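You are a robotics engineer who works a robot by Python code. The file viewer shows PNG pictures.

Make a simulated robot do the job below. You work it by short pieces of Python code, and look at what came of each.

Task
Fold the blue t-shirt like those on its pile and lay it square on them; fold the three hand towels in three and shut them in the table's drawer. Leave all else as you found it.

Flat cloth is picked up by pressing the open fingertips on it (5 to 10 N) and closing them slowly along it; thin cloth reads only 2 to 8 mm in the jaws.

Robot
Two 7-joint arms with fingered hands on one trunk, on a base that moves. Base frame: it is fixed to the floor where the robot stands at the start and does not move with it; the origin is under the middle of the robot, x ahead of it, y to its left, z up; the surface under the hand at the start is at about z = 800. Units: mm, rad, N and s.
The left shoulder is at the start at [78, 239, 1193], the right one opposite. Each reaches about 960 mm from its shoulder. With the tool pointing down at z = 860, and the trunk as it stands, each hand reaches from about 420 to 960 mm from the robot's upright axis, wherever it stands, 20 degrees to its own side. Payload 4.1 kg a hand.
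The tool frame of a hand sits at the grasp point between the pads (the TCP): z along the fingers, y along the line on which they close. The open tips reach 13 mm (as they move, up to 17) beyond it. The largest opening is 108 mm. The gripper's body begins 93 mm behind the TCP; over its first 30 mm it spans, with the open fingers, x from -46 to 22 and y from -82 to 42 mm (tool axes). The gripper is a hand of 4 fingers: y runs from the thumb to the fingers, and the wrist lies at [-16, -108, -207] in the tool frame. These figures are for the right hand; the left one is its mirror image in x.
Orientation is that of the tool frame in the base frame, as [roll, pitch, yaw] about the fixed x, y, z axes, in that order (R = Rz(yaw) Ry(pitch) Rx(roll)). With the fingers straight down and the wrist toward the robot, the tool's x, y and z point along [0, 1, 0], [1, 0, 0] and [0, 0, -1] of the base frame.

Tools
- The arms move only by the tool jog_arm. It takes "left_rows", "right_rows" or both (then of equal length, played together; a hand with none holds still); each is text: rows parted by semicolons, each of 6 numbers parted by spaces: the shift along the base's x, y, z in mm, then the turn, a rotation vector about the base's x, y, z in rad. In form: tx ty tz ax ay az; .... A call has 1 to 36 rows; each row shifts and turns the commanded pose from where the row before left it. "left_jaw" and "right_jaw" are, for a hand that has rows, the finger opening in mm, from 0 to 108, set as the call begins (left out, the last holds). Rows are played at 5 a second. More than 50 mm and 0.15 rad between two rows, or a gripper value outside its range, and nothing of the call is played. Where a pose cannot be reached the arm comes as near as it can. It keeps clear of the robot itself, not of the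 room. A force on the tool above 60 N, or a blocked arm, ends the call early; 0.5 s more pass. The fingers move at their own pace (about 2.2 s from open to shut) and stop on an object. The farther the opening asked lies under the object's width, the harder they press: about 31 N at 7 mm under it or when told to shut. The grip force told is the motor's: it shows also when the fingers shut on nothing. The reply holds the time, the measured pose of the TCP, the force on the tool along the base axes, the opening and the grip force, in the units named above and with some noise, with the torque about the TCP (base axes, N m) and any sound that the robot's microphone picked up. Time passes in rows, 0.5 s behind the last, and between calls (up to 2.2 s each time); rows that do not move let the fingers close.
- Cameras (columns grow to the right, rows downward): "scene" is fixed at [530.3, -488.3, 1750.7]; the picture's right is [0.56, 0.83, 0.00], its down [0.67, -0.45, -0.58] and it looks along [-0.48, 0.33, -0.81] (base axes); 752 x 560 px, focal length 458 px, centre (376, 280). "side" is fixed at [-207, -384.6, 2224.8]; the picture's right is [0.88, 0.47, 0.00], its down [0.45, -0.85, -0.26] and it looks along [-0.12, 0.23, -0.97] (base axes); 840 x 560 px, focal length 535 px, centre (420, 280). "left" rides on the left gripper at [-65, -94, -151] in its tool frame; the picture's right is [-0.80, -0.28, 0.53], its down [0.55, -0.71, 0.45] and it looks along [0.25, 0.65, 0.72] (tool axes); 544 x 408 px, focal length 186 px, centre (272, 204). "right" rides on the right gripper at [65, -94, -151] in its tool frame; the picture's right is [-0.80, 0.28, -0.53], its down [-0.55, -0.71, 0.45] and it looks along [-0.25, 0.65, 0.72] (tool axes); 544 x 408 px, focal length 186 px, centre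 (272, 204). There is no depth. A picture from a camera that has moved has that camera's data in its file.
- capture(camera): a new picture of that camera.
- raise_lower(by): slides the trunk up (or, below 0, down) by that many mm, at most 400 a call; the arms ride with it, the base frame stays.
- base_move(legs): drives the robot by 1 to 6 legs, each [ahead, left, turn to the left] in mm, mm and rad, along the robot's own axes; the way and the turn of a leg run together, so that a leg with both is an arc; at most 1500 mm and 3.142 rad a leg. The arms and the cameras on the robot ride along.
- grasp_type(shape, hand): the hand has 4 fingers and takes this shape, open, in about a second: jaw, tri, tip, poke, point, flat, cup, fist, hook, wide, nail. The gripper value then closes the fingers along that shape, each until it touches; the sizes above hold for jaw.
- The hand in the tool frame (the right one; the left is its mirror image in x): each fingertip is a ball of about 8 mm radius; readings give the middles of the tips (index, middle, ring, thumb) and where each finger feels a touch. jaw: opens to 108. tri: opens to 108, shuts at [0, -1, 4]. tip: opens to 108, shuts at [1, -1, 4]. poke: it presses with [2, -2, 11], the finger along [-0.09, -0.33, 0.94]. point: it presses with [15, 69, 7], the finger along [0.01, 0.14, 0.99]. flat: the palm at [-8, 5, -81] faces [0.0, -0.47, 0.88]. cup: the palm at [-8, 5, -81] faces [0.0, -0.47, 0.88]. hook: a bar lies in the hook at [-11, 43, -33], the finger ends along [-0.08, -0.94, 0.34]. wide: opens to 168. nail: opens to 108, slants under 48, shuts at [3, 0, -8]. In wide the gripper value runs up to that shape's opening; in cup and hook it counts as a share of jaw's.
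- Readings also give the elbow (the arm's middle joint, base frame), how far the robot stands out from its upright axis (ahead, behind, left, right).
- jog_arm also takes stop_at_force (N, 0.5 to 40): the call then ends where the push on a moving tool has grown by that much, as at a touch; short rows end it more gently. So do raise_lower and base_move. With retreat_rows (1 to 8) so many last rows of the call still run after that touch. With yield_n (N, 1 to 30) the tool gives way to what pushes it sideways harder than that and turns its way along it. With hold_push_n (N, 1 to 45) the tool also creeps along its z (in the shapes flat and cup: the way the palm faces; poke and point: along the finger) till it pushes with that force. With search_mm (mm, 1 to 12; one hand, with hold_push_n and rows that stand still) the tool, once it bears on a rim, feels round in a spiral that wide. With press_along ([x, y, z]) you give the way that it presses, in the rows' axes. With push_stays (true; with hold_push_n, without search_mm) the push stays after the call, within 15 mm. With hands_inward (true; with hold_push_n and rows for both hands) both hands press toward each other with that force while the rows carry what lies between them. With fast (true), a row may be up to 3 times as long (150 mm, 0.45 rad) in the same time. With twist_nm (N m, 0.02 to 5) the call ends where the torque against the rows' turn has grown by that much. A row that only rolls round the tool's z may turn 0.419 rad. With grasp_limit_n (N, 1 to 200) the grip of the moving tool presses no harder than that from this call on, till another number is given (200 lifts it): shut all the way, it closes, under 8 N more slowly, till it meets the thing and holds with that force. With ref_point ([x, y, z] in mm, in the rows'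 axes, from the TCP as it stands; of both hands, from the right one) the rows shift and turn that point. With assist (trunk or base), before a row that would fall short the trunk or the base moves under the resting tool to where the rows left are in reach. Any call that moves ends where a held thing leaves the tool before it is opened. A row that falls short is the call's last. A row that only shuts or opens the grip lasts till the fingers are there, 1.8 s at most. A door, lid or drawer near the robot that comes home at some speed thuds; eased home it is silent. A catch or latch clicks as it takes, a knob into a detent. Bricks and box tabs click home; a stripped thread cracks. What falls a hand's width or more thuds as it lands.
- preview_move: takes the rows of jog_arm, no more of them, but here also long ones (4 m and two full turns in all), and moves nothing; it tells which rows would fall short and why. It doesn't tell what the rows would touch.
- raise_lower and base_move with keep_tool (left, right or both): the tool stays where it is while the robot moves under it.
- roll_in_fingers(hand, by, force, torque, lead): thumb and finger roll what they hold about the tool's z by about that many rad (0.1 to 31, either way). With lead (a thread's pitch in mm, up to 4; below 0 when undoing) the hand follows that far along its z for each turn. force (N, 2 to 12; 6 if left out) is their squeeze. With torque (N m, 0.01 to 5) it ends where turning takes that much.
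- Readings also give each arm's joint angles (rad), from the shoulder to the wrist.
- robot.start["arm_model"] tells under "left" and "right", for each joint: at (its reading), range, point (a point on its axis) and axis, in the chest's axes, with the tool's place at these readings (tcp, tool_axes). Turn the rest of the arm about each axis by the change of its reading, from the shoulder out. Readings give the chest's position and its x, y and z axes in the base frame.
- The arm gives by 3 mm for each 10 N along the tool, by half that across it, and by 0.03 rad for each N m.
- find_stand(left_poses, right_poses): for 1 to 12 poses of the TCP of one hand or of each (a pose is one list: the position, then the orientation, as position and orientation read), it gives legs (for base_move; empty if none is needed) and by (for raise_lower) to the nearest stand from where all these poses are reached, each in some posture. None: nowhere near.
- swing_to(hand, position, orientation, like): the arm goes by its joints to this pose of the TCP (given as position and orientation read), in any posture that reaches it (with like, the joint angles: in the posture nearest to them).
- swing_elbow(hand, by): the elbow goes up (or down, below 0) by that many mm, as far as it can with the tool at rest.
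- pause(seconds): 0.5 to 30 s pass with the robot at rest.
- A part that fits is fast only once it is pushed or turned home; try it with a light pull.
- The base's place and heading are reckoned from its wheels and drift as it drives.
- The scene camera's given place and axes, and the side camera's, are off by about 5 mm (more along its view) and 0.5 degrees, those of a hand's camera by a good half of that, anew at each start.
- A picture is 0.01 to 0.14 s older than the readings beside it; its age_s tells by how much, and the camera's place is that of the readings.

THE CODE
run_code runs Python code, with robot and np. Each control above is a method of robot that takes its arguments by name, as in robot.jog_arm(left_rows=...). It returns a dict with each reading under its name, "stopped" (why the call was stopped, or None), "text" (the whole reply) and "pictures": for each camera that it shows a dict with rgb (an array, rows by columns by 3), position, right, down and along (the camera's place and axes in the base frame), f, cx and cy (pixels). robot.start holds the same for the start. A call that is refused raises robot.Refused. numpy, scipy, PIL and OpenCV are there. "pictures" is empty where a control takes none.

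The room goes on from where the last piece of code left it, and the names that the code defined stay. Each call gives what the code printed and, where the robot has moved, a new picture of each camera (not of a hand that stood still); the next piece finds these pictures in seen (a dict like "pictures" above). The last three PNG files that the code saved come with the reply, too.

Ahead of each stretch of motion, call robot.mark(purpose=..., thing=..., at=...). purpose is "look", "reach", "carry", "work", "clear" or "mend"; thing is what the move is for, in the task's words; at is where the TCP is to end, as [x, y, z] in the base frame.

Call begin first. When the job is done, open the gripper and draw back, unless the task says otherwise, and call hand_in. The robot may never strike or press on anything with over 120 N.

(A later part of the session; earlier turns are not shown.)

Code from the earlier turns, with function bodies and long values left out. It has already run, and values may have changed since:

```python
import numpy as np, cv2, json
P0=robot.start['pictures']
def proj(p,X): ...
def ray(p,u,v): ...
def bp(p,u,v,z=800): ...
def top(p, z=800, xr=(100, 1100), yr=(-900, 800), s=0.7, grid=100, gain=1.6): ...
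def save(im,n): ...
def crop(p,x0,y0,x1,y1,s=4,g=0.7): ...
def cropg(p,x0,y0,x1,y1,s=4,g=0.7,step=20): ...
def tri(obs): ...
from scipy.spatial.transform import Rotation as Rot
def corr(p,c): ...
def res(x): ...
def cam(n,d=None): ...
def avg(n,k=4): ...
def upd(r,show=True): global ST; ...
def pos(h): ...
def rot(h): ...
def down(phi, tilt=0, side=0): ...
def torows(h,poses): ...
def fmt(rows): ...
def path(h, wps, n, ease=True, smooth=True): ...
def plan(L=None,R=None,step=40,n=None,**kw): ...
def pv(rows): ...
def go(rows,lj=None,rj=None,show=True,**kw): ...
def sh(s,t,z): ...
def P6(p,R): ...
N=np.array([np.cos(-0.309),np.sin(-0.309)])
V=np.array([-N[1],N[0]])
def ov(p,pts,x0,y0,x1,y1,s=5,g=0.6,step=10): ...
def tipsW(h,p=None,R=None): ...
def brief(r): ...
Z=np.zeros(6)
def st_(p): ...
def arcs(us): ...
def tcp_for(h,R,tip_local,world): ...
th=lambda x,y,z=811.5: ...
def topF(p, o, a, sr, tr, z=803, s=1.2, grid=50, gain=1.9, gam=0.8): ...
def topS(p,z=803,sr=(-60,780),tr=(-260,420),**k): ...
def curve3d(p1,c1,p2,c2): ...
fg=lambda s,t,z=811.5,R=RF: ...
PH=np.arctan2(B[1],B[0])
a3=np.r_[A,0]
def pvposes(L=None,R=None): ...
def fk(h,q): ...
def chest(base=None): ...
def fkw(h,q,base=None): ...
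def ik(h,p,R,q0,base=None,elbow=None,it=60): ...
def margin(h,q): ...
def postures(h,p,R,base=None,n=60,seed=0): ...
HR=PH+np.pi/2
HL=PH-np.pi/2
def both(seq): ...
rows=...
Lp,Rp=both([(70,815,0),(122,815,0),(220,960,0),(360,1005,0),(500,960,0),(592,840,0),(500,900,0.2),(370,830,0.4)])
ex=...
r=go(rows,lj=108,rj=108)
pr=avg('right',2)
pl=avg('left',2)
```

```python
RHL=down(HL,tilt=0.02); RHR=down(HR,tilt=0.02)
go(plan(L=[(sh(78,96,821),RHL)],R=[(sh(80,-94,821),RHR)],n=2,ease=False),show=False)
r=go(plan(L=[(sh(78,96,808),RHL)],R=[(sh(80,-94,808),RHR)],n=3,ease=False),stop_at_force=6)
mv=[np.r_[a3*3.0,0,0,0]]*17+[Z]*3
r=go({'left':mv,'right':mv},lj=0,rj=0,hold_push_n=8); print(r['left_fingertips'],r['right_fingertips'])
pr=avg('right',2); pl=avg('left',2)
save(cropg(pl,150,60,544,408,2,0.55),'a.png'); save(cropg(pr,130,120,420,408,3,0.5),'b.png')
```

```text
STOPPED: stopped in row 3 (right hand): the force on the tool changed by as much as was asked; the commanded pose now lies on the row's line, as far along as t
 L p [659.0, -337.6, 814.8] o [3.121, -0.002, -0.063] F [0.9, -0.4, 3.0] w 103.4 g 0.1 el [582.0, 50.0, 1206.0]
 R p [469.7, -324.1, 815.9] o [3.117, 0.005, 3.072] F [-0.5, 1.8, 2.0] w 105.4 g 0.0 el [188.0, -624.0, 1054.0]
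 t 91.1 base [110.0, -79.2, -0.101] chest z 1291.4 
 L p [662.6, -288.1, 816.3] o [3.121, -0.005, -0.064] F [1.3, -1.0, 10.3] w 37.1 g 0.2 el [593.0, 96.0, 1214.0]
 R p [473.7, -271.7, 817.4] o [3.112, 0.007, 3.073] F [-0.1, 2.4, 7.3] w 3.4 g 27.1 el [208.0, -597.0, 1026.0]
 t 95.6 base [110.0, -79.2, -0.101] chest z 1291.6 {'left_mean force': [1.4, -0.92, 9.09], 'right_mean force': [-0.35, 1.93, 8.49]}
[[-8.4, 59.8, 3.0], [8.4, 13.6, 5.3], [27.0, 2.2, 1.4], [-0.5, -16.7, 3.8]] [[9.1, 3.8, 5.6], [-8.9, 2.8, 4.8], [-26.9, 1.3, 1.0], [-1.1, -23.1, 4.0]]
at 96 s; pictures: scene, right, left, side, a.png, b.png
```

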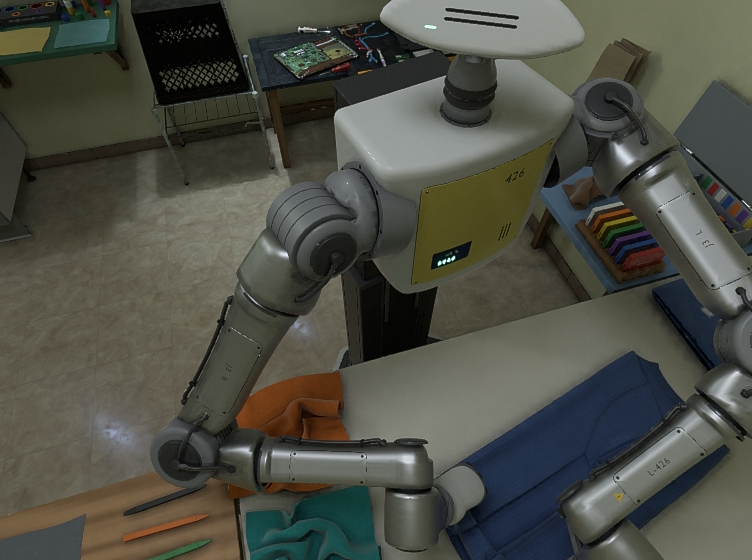

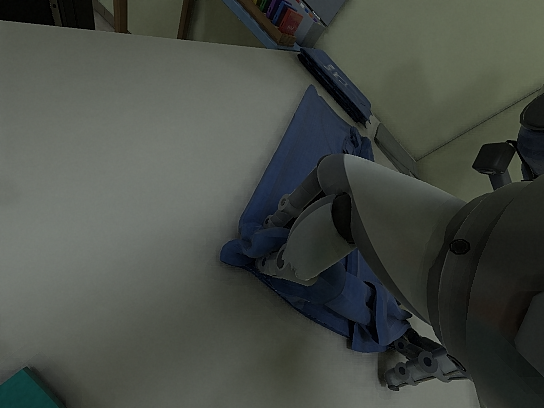

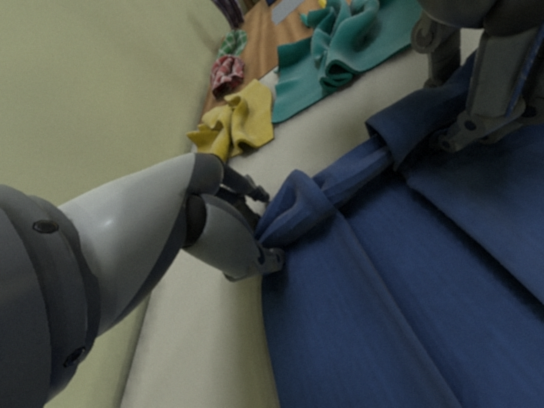

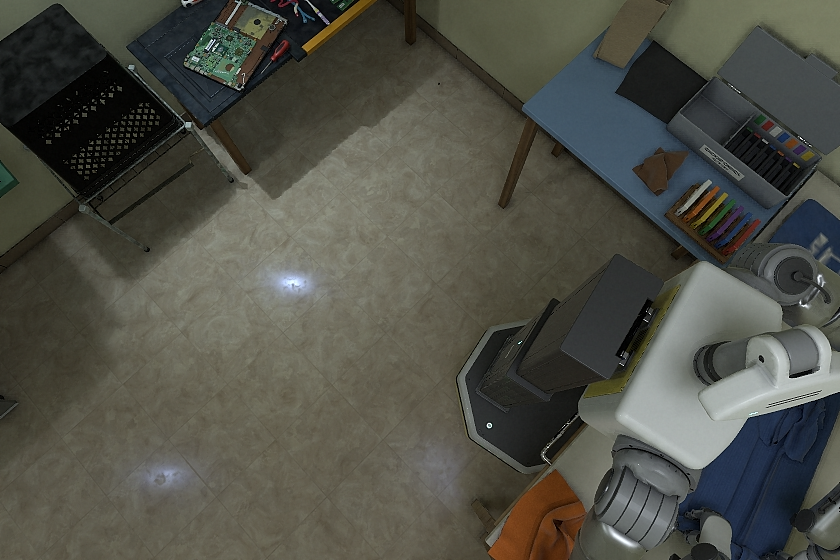

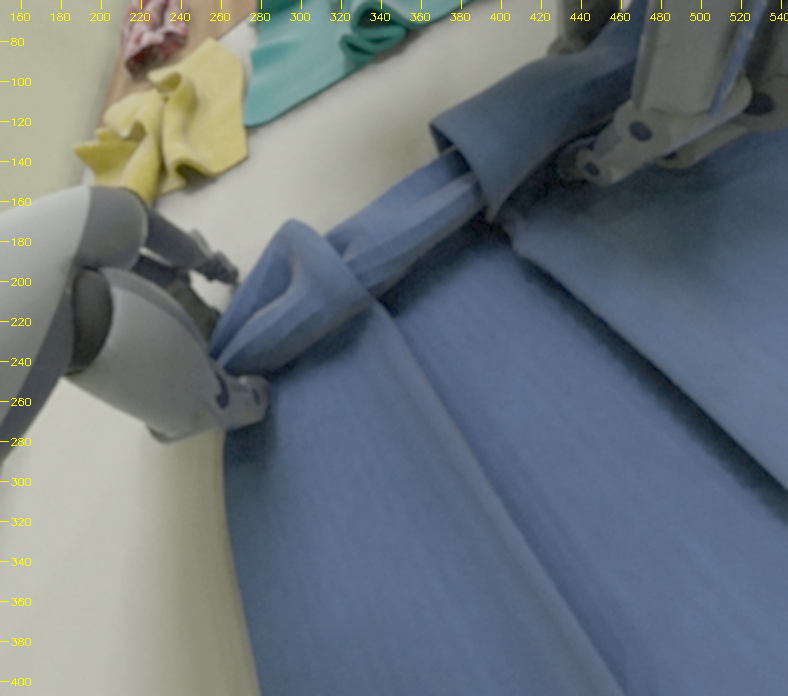

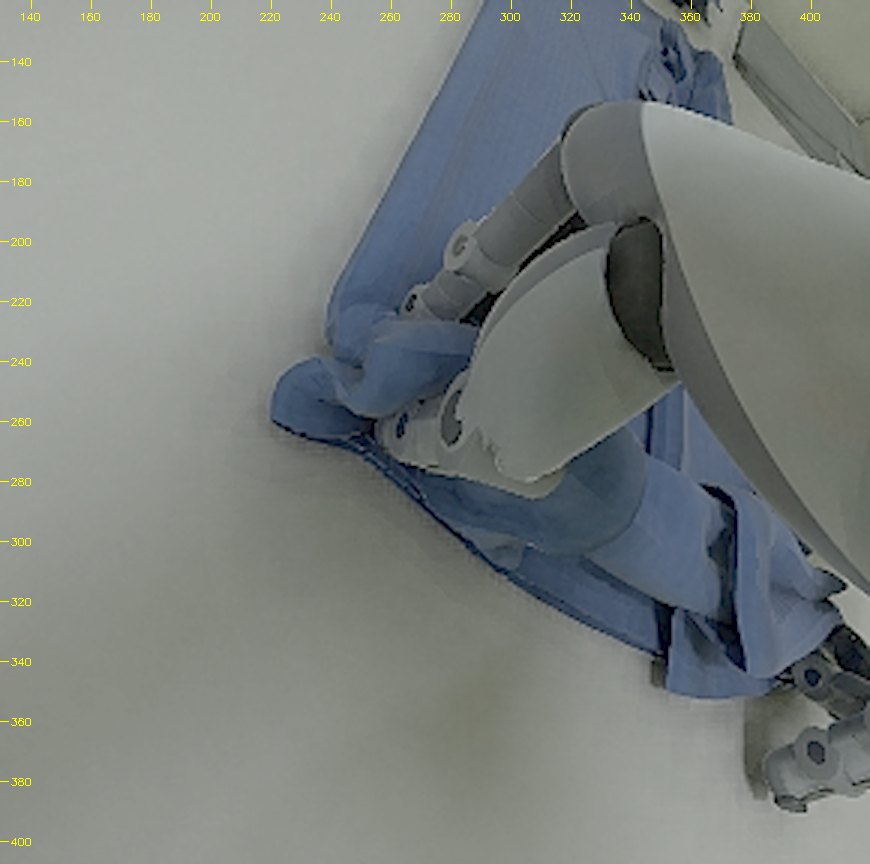

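```python
robot.mark(purpose='work',thing='blue t-shirt, fold in half',at=sh(590,96,840).tolist())
r=go({'left':[np.r_[0,0,3,0,0,0]]*2+[Z]*5,'right':[np.r_[0,0,3,0,0,0]]*2+[Z]*5},lj=0,rj=0); print(r['left_fingertips'],r['right_fingertips'])
pl=avg('left',2); save(cropg(pl,180,130,400,310,4,0.55),'a.png')
```

```text
L p [662.4, -286.7, 818.9] o [3.119, 0.0, -0.065] F [0.0, 0.5, 1.1] w 33.3 g 31.0 el [594.0, 99.0, 1216.0]
 R p [473.0, -272.9, 820.3] o [3.119, 0.002, 3.073] F [0.6, 1.7, 0.9] w 0.0 g 31.2 el [209.0, -599.0, 1028.0]
 t 97.5 base [110.0, -79.2, -0.101] chest z 1291.5 {'left_mean force': [0.16, 0.69, 1.03], 'right_mean force': [0.5, 1.86, 1.09]}
[[-6.4, 35.9, 7.9], [11.6, 16.7, 6.6], [27.0, 28.4, 0.2], [-2.7, 1.4, -2.4]] [[9.5, 2.1, 4.1], [-9.1, 4.0, 4.9], [-26.3, 1.3, 2.1], [0.4, -16.8, 2.3]]
at 98 s; pictures: scene, right, side, a.png
```

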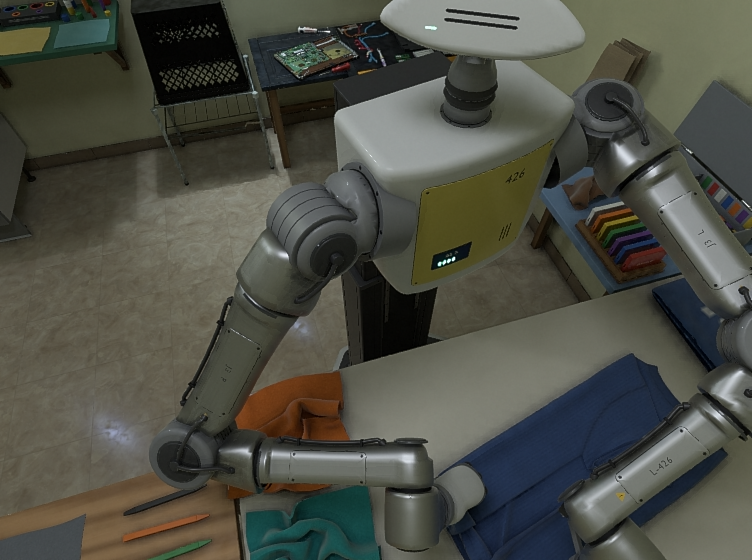

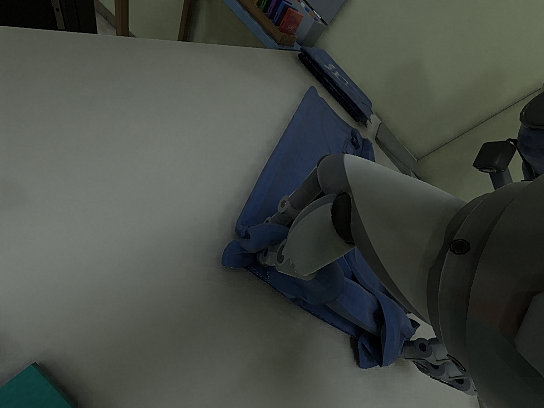

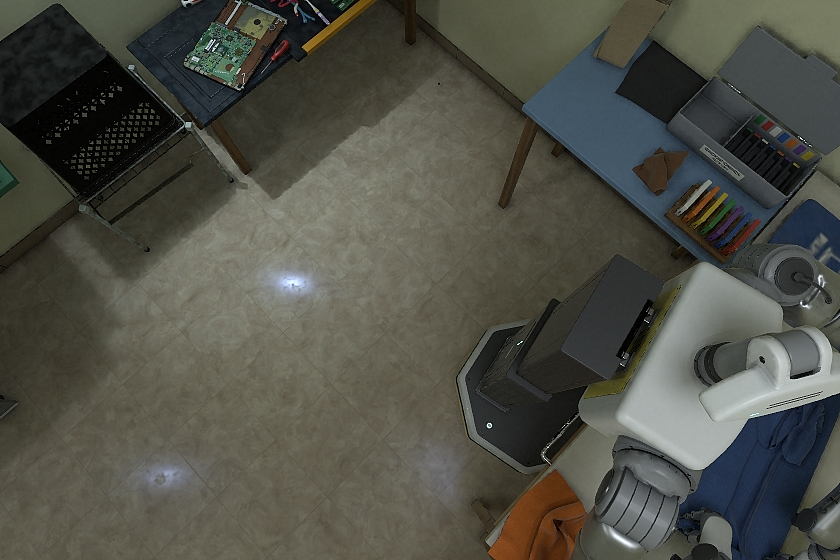

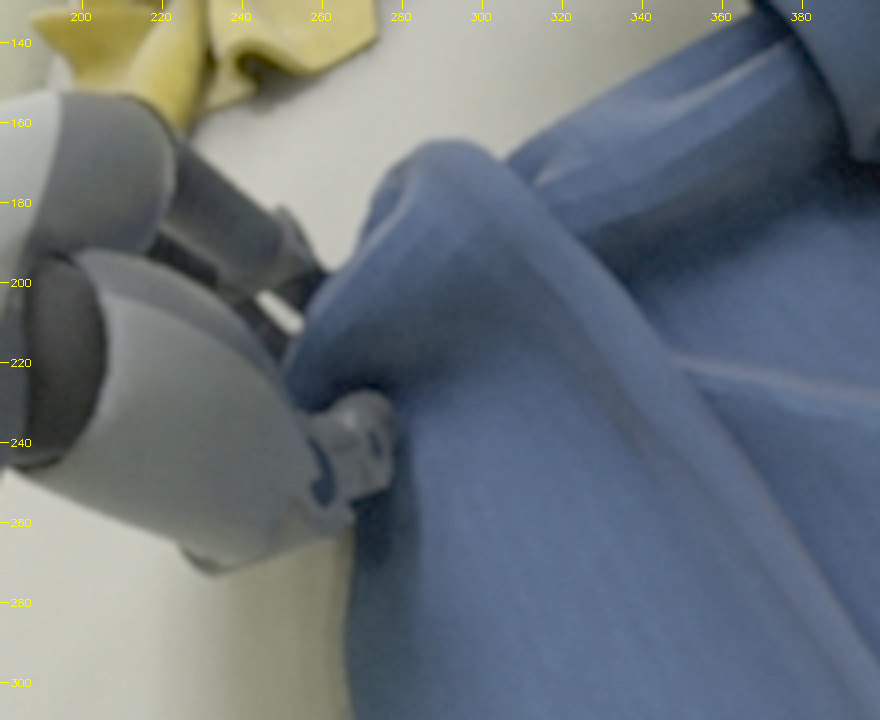

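```python
sL,tL=st_(pos('left')); sR,tR=st_(pos('right')); print(sL,tL,sR,tR)
def harc(us):
    Lp=[];Rp=[]
    for u in us:
        a=np.pi*u; z=819+178*np.sin(a)+24*u
        Lp.append((sh(sL+(586-sL)*(1-np.cos(a))/2,tL-3*u,z),down(HL,tilt=0.02+0.0*u))); Rp.append((sh(sR+(586-sR)*(1-np.cos(a))/2,tR+3*u,z),down(HR,tilt=0.02)))
    return {'left':torows('left',Lp),'right':torows('right',Rp)}
us=np.r_[0.02,0.05,np.linspace(0.09,0.95,18),0.98,1]
pv(harc(us))
r=go(harc(us[:7])); print(r['left_fingertips'])
```

```text
129.49807954578006 95.95958182586463 131.3140178576328 -93.93381555289506
22 rows; every row is in reach
left fingertips at the last pose, as now bent (base frame): [[680.0, 133.0, 834.0], [700.0, 151.0, 835.0], [714.0, 138.0, 842.0], [686.0, 167.0, 843.0]]
right fingertips at the last pose, as now bent (base frame): [[496.0, 183.0, 838.0], [515.0, 184.0, 837.0], [532.0, 181.0, 841.0], [504.0, 164.0, 839.0]]
 L p [668.2, -196.9, 965.8] o [3.121, 0.0, -0.063] F [0.1, -0.6, -1.0] w 33.0 g 31.1 el [602.0, 207.0, 1336.0]
 R p [479.9, -184.2, 967.3] o [3.119, 0.0, 3.082] F [-1.4, 2.7, -1.2] w 0.0 g 30.4 el [318.0, -564.0, 1037.0]
 t 100.2 base [110.0, -79.2, -0.101] chest z 1292.6 
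[[-6.4, 35.9, 7.9], [11.6, 16.7, 6.6], [28.0, 29.1, -0.4], [-2.7, 2.1, -3.4]]
at 100 s; pictures: scene, right, left, side
```

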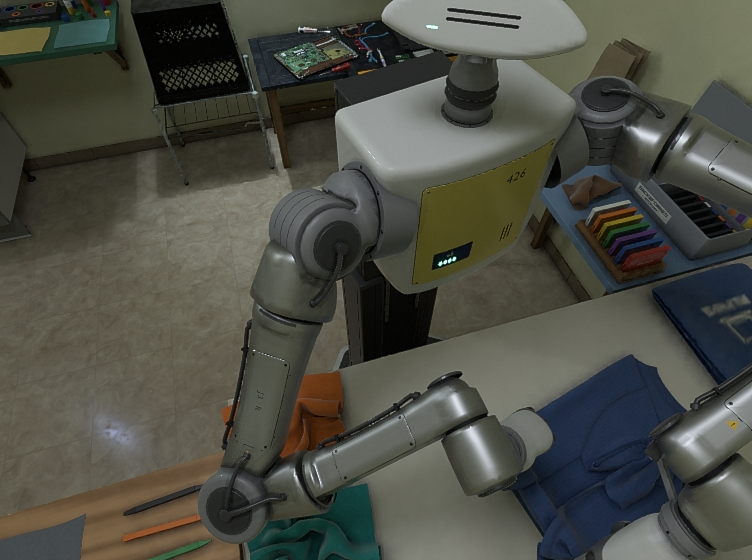

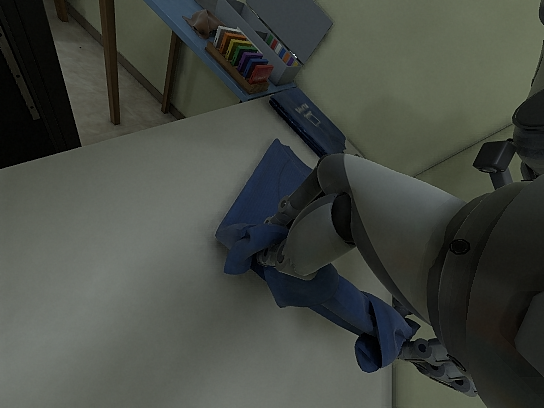

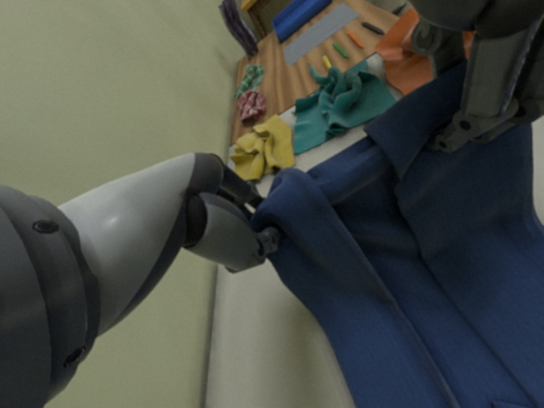

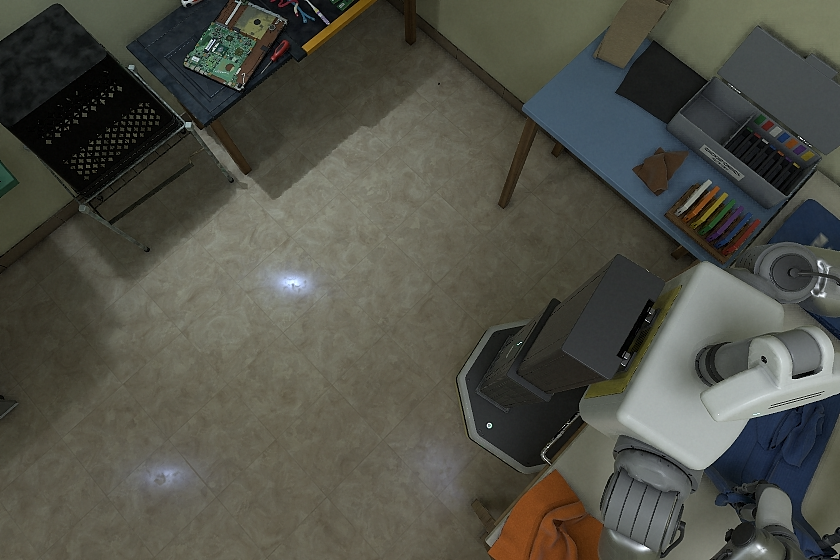

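```python
r=go(harc(us[7:])); print(r['left_joint angles'],r['right_joint angles'])
pr=avg('right',2); pl=avg('left',2); pS=avg('scene',2); pD=avg('side',2)
save(np.vstack([topS(pS,z=815,sr=(200,800),tr=(-200,200),s=1.5),topS(pD,z=815,sr=(200,800),tr=(-200,200),s=1.5)]),'a.png')
```

```text
L p [688.2, 168.7, 843.4] o [3.121, -0.002, -0.065] F [-0.1, 0.1, -0.4] w 33.0 g 30.5 el [483.0, 426.0, 1264.0]
 R p [504.8, 181.0, 843.0] o [3.124, -0.002, 3.077] F [-0.8, 2.3, -0.6] w 0.0 g 30.7 el [464.0, -272.0, 1056.0]
 t 104.5 base [110.0, -79.2, -0.101] chest z 1291.3 
[1.068, 1.199, -1.553, 1.71, 2.18, -0.654, -1.288] [0.929, -0.017, -1.466, 1.627, 0.731, -0.934, 0.241]
at 105 s; pictures: scene, right, left, side, a.png
```

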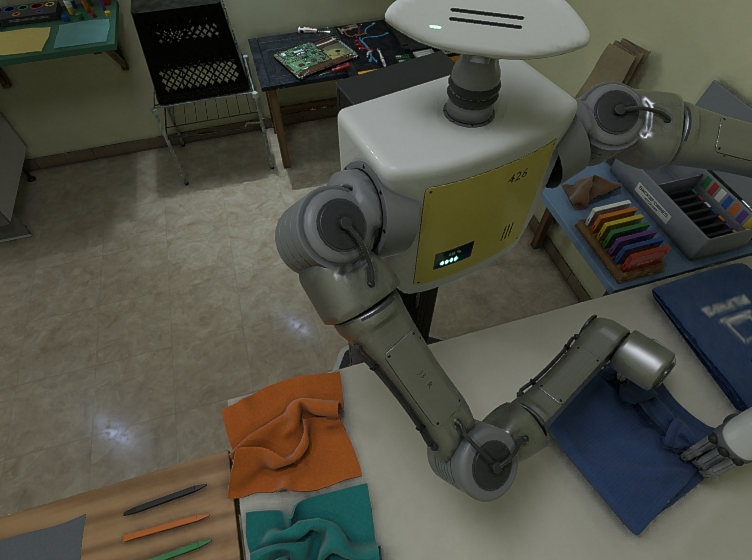

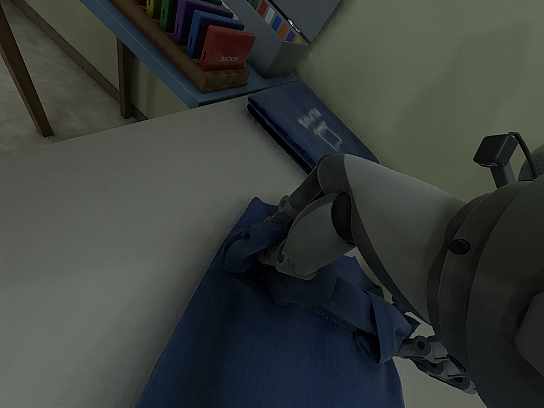

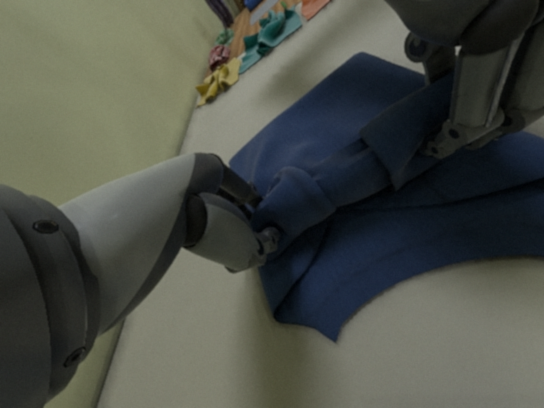

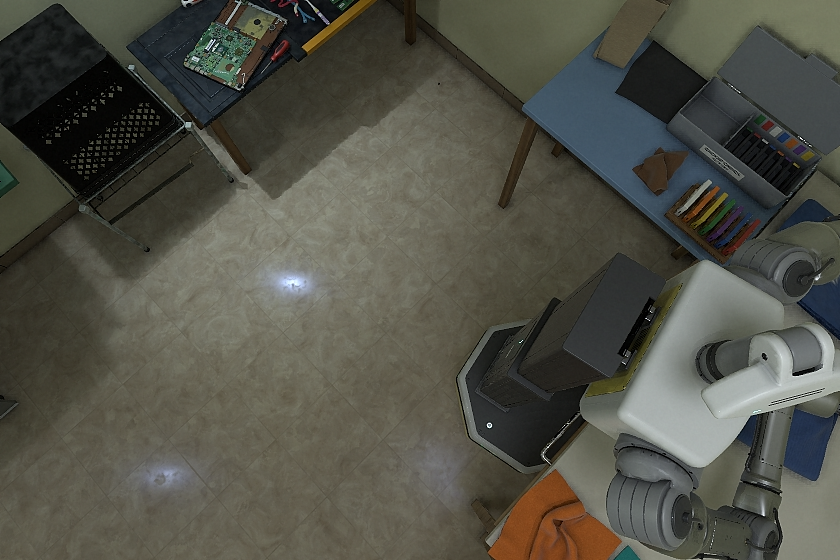

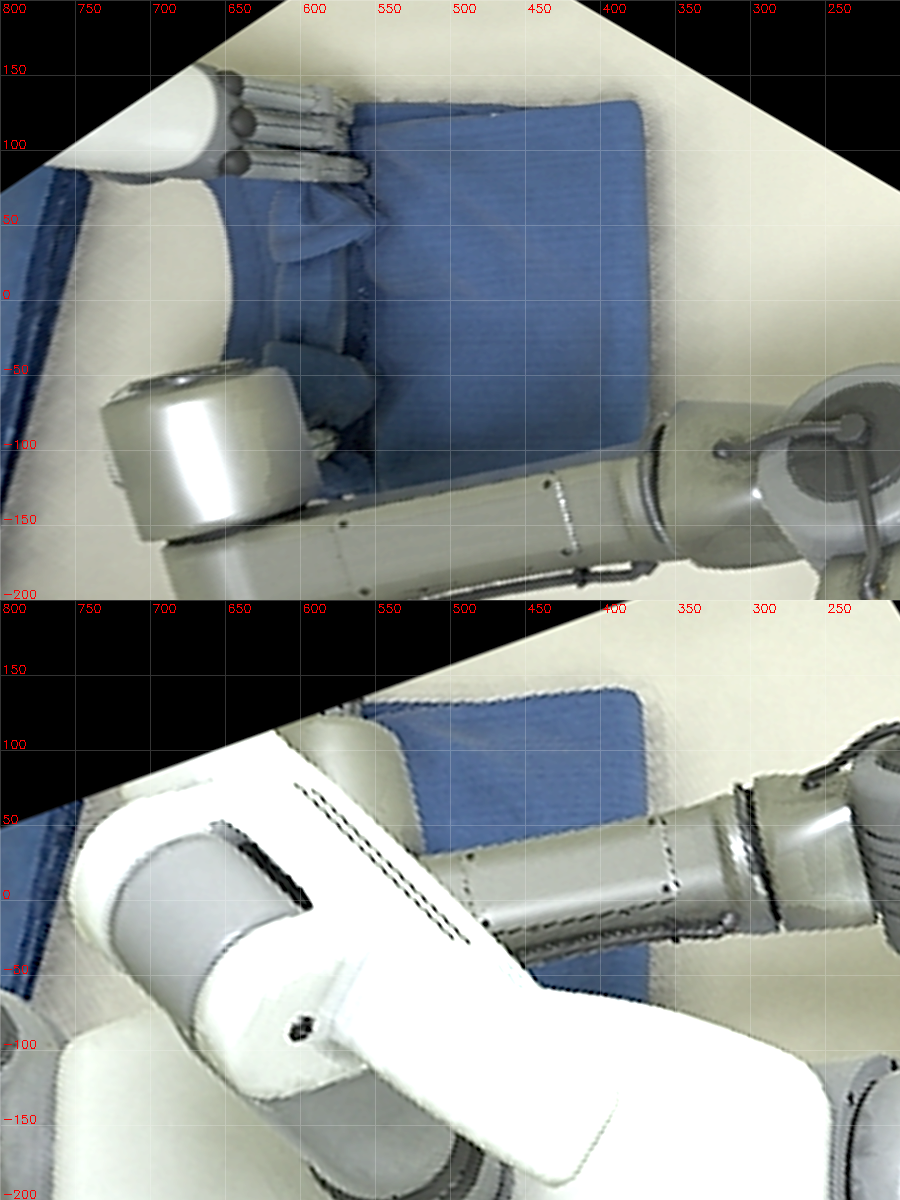

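```python
def camfrom(h,p,o):
    p0=P0[h]; R0=Rot.from_euler('xyz',robot.start[h+'_orientation']); t0=np.array(robot.start[h+'_position']); R=Rot.from_euler('xyz',o); M=R*R0.inv()
    q=dict(p0); q['position']=np.array(p)+M.apply(np.array(p0['position'])-t0)
    for k in('right','down','along'): q[k]=M.apply(np.array(p0[k]))
    return q
c35=camfrom('left',[666.1,112,824.5],[-3.14,0.002,1.47]); c39=camfrom('left',[573.4,98.5,885.5],[-3.142,0.002,1.47]); c78=camfrom('left',[662.7,86,836.4],[2.637,0,1.475]); c52=camfrom('left',[776.2,74.8,888.1],[2.997,-0.002,1.475])
c100=camfrom('right',[479.9,-184.2,967.3],[3.119,0,3.082])
for z in(810,820,830):
    print(z,[ (lambda X:(round(X[:2]@N),round(X[:2]@V)))(bp(c,u,v,z)) for c,u,v in[(c35,148,310),(c39,177,269),(c78,146,322),(c52,150,392),(c100,345,138),(c100,270,96)]])
print('near corner',np.array([396,420])@N,np.array([396,420])@V,'left',np.array([485,681])@N,np.array([485,681])@V)
def topT(p,z=803,vr=(-550,950),nr=(150,1000),**k): return topF(p,[0,0],V,vr,nr,z,**k)
save(np.hstack([topT(pS,z=825,vr=(430,850),nr=(200,700),s=1.3),topT(pr,z=825,vr=(430,850),nr=(200,700),s=1.3,gain=2.4)]),'a.png')
```

```text
810 [(577, 534), (574, 537), (591, 568), (608, 582), (573, 868), (239, 565)]
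820 [(574, 515), (568, 522), (580, 534), (608, 565), (569, 835), (247, 542)]
830 [(571, 497), (562, 506), (569, 501), (609, 548), (566, 802), (254, 519)]
near corner 249.52012510135984 520.5340595670967 left 254.9332153751901 796.2380647133538
at 105 s; pictures: a.png
```

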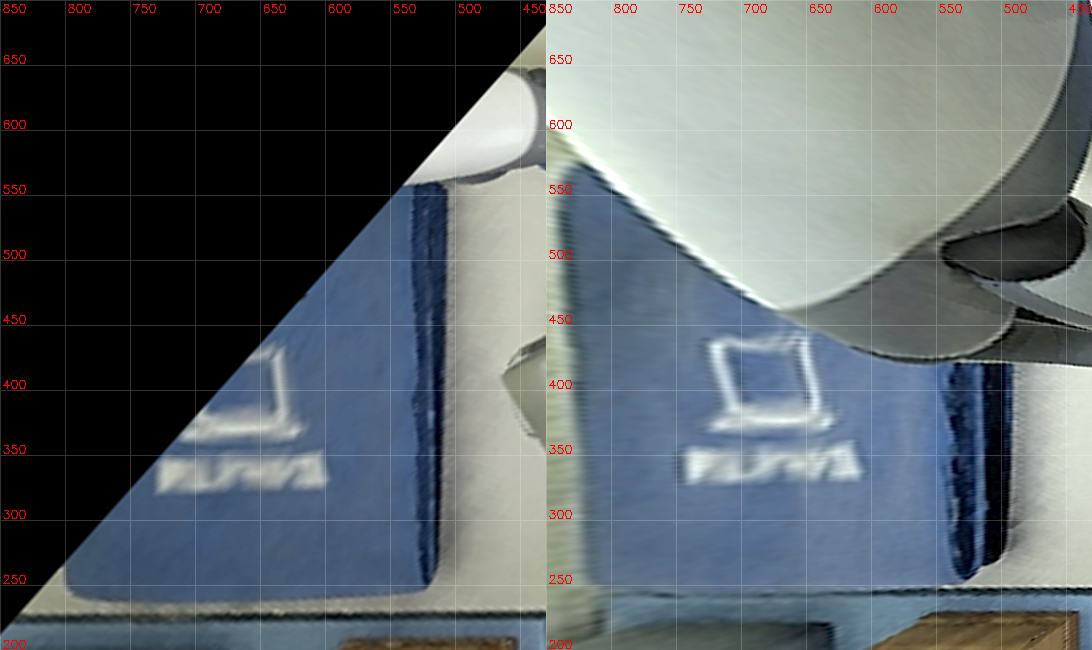

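```python
robot.mark(purpose='work',thing='blue t-shirt, set the half fold to the pile\'s length',at=sh(503,94,843).tolist())
seq=[(520,925),(430,975),(378,972),(400,962),(460,915),(503,843)]
rows=plan(L=[(sh(s,95,z),None) for s,z in seq],R=[(sh(s,-91,z),None) for s,z in seq],step=40); pv(rows)
r=go(rows)
pr=avg('right',2); pl=avg('left',2); pS=avg('scene',2); pD=avg('side',2)
save(np.vstack([topS(pS,z=815,sr=(200,800),tr=(-200,200),s=1.5),topS(pD,z=815,sr=(200,800),tr=(-200,200),s=1.5)]),'a.png')
```

```text
14 rows; every row is in reach
left fingertips at the last pose, as now bent (base frame): [[676.0, 51.0, 835.0], [696.0, 68.0, 836.0], [711.0, 56.0, 843.0], [681.0, 84.0, 846.0]]
right fingertips at the last pose, as now bent (base frame): [[490.0, 100.0, 838.0], [509.0, 101.0, 836.0], [526.0, 98.0, 840.0], [498.0, 81.0, 839.0]]
 L p [685.0, 86.2, 842.9] o [3.119, 0.0, -0.065] F [1.2, -0.4, 0.6] w 33.0 g 30.7 el [515.0, 391.0, 1261.0]
 R p [499.5, 97.4, 842.0] o [3.126, -0.002, 3.077] F [-0.3, 2.1, -0.7] w 0.0 g 31.1 el [456.0, -355.0, 1043.0]
 t 107.9 base [110.0, -79.2, -0.101] chest z 1290.9
at 108 s; pictures: scene, right, left, side, a.png
```

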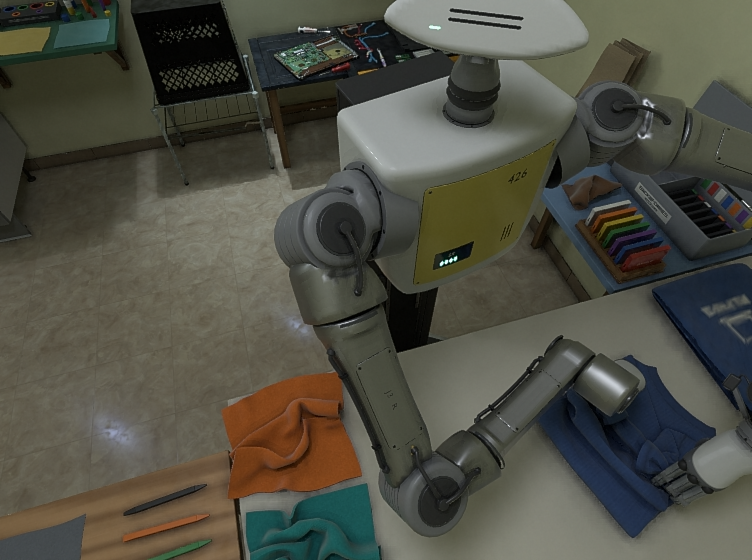

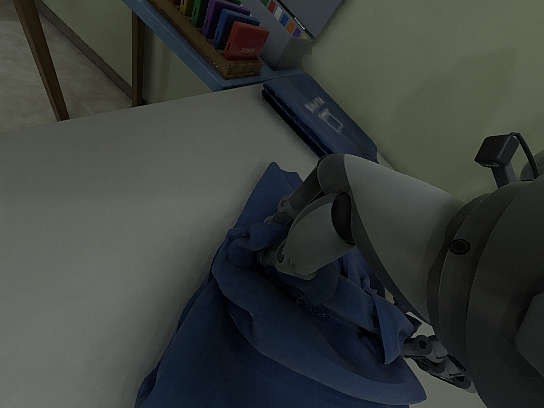

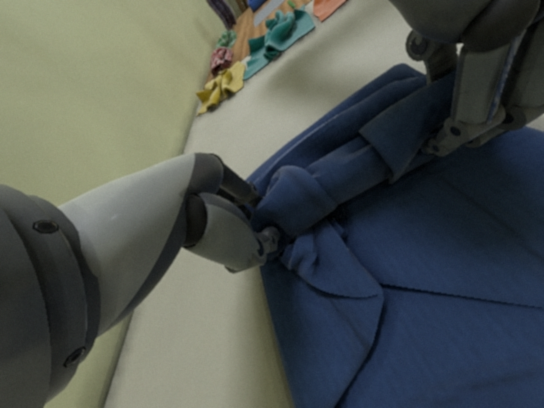

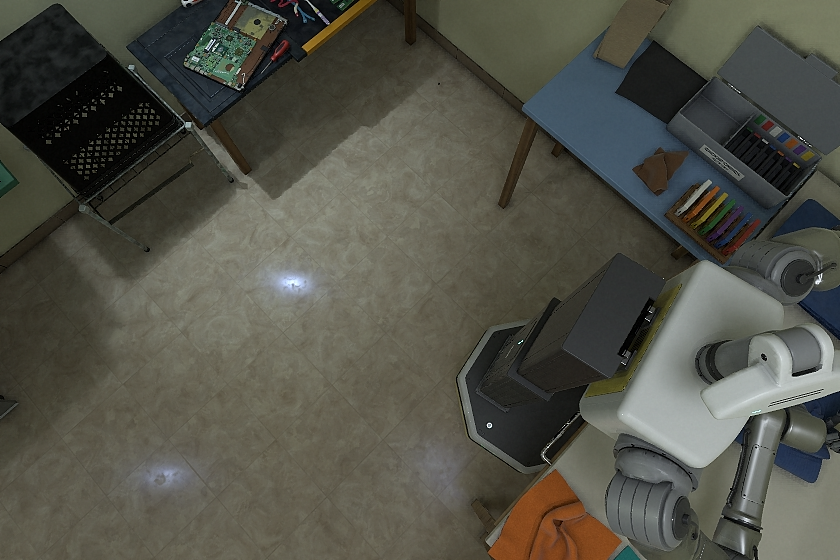

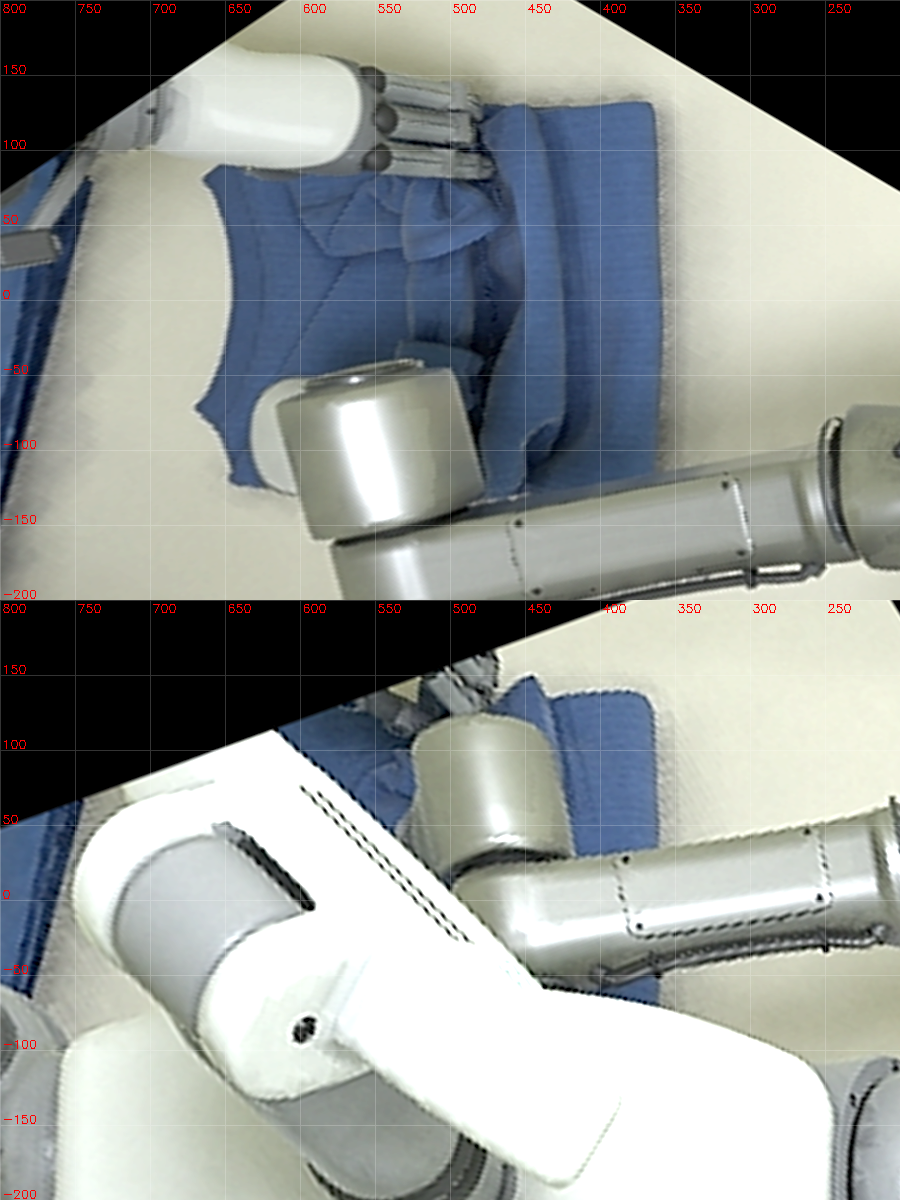

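```python
robot.mark(purpose='mend',thing='blue t-shirt, half fold in the wrong place',at=sh(503,94,843).tolist())
seq=[(470,950),(385,1018),(290,1005),(222,950),(192,895)]
rows=plan(L=[(sh(s,95,z),None) for s,z in seq],R=[(sh(s,-91,z),None) for s,z in seq],step=40)
r=go(rows,show=False)
pS=avg('scene',1); pl=avg('left',1); save(np.hstack([cv2.resize(cropg(pS,450,330,752,560,2,0.6),(604,460)),cv2.resize(cropg(pl,0,0,544,408,1,0.6),(613,460))]),'b.png')
seq=[(240,948),(330,972),(430,940),(480,890),(500,845)]
rows=plan(L=[(sh(s,95,z),None) for s,z in seq],R=[(sh(s,-91,z),None) for s,z in seq],step=36)
r=go(rows)
pS=avg('scene',2); pD=avg('side',2)
save(np.vstack([topS(pS,z=815,sr=(200,800),tr=(-200,200),s=1.5),topS(pD,z=815,sr=(200,800),tr=(-200,200),s=1.5)]),'a.png')
```

```text
L p [684.9, 83.9, 844.7] o [3.121, -0.002, -0.065] F [1.0, -0.4, 0.4] w 33.0 g 30.9 el [517.0, 389.0, 1265.0]
 R p [498.6, 95.0, 844.7] o [3.124, -0.002, 3.077] F [-1.7, 2.7, -0.7] w 0.0 g 31.4 el [446.0, -355.0, 1033.0]
 t 116.8 base [110.0, -79.2, -0.101] chest z 1291.4
at 117 s; pictures: scene, side, b.png, a.png
```

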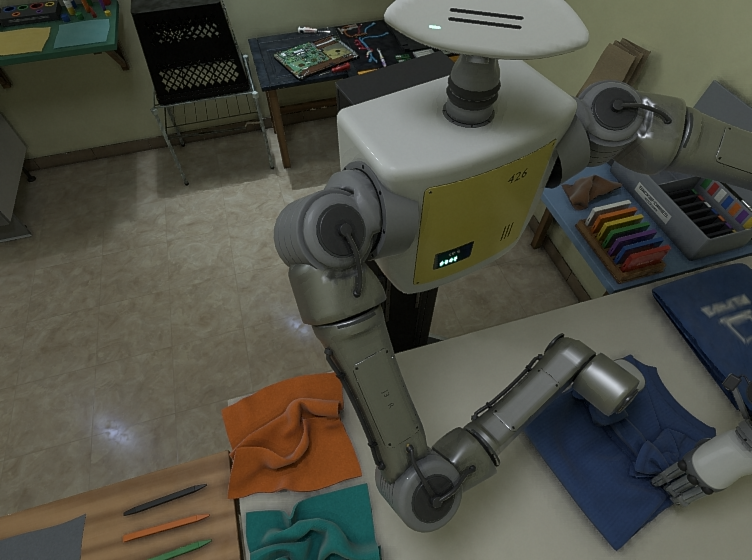

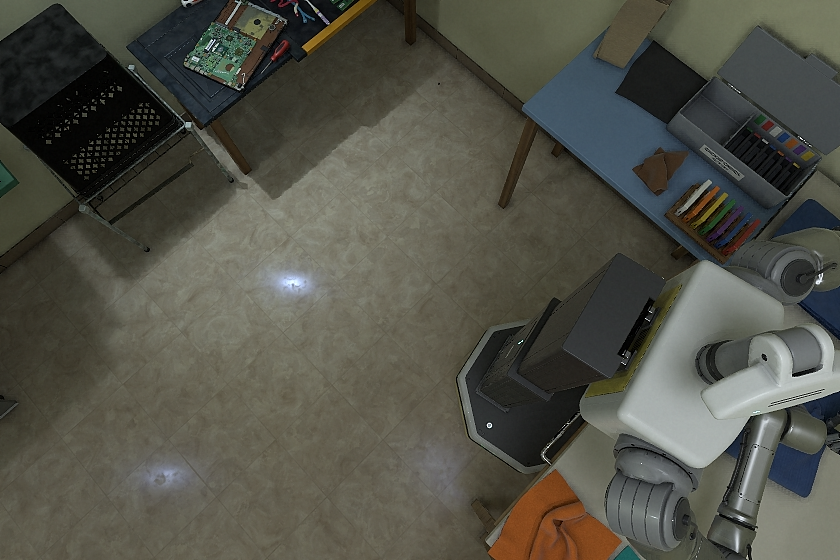

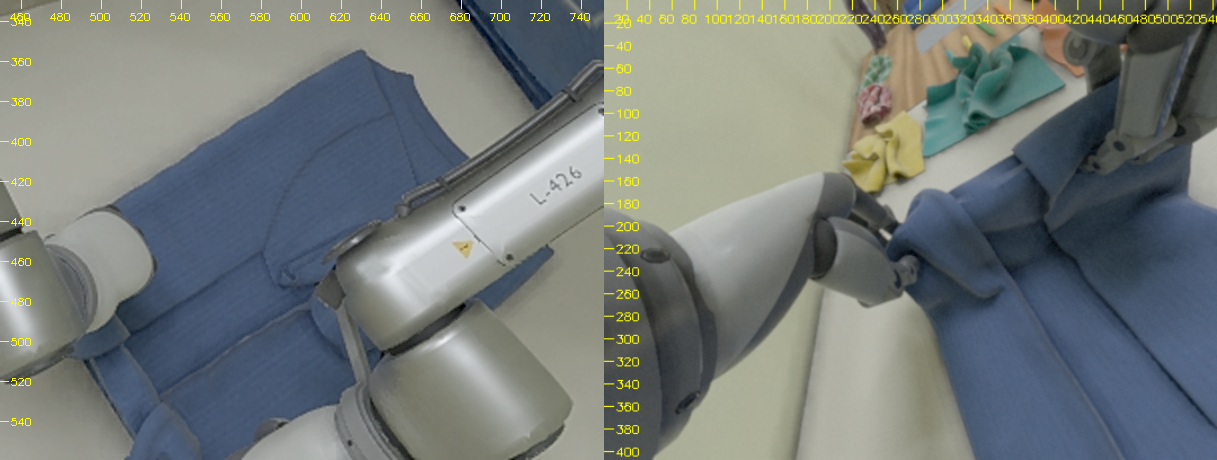

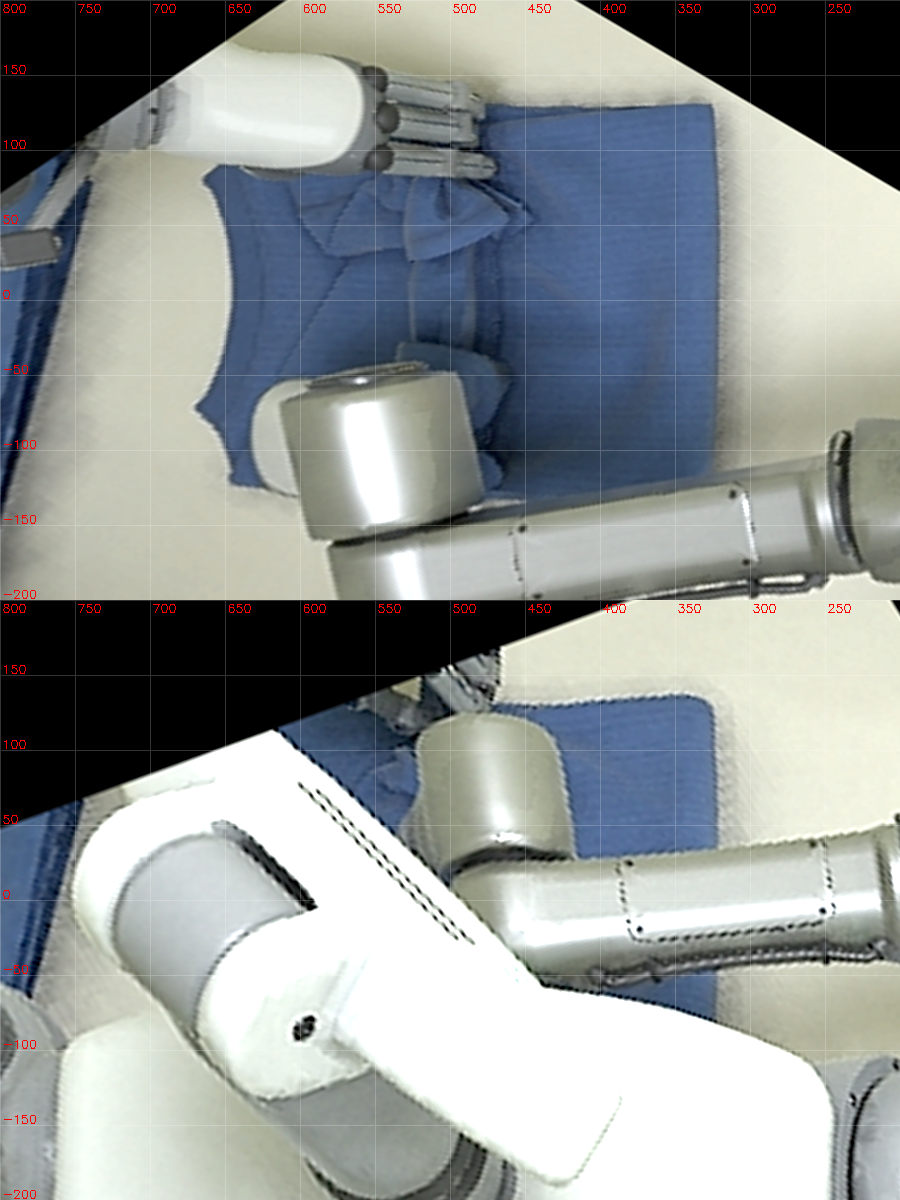

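```python
robot.mark(purpose='clear',thing='blue t-shirt, hem',at=sh(470,95,900).tolist())
go({'left':[np.r_[0,0,1,0,0,0]]*3+[np.r_[0,0,5,0,0,0]]*2,'right':[np.r_[0,0,1,0,0,0]]*3+[np.r_[0,0,5,0,0,0]]*2},lj=75,rj=75,show=False)
robot.mark(purpose='reach',thing='blue t-shirt, fold edge',at=sh(335,95,820).tolist())
seq=[(485,900),(400,915),(335,880)]
rows=plan(L=[(sh(s,92,z),None) for s,z in seq],R=[(sh(s,-92,z),None) for s,z in seq],step=34)
r=go(rows,lj=60,rj=60)
pr=avg('right',3); pl=avg('left',3); pS=avg('scene',2); pD=avg('side',2)
save(np.vstack([topS(pS,z=815,sr=(200,800),tr=(-200,200),s=1.5),topS(pD,z=815,sr=(200,800),tr=(-200,200),s=1.5)]),'a.png')
save(cropg(pr,130,100,420,408,3,0.5),'b.png'); save(cropg(pl,200,60,544,408,3,0.55),'c.png')
```

```text
L p [672.0, -81.7, 880.6] o [3.122, -0.002, -0.063] F [-0.2, 0.4, 0.8] w 58.5 g 0.1 el [584.0, 277.0, 1301.0]
 R p [487.2, -70.5, 879.9] o [3.124, -0.002, 3.077] F [-1.3, 3.4, -1.6] w 59.8 g 0.0 el [411.0, -515.0, 1067.0]
 t 120.7 base [110.0, -79.2, -0.101] chest z 1289.9
at 121 s; pictures: scene, right, left, side, a.png, b.png, c.png
```

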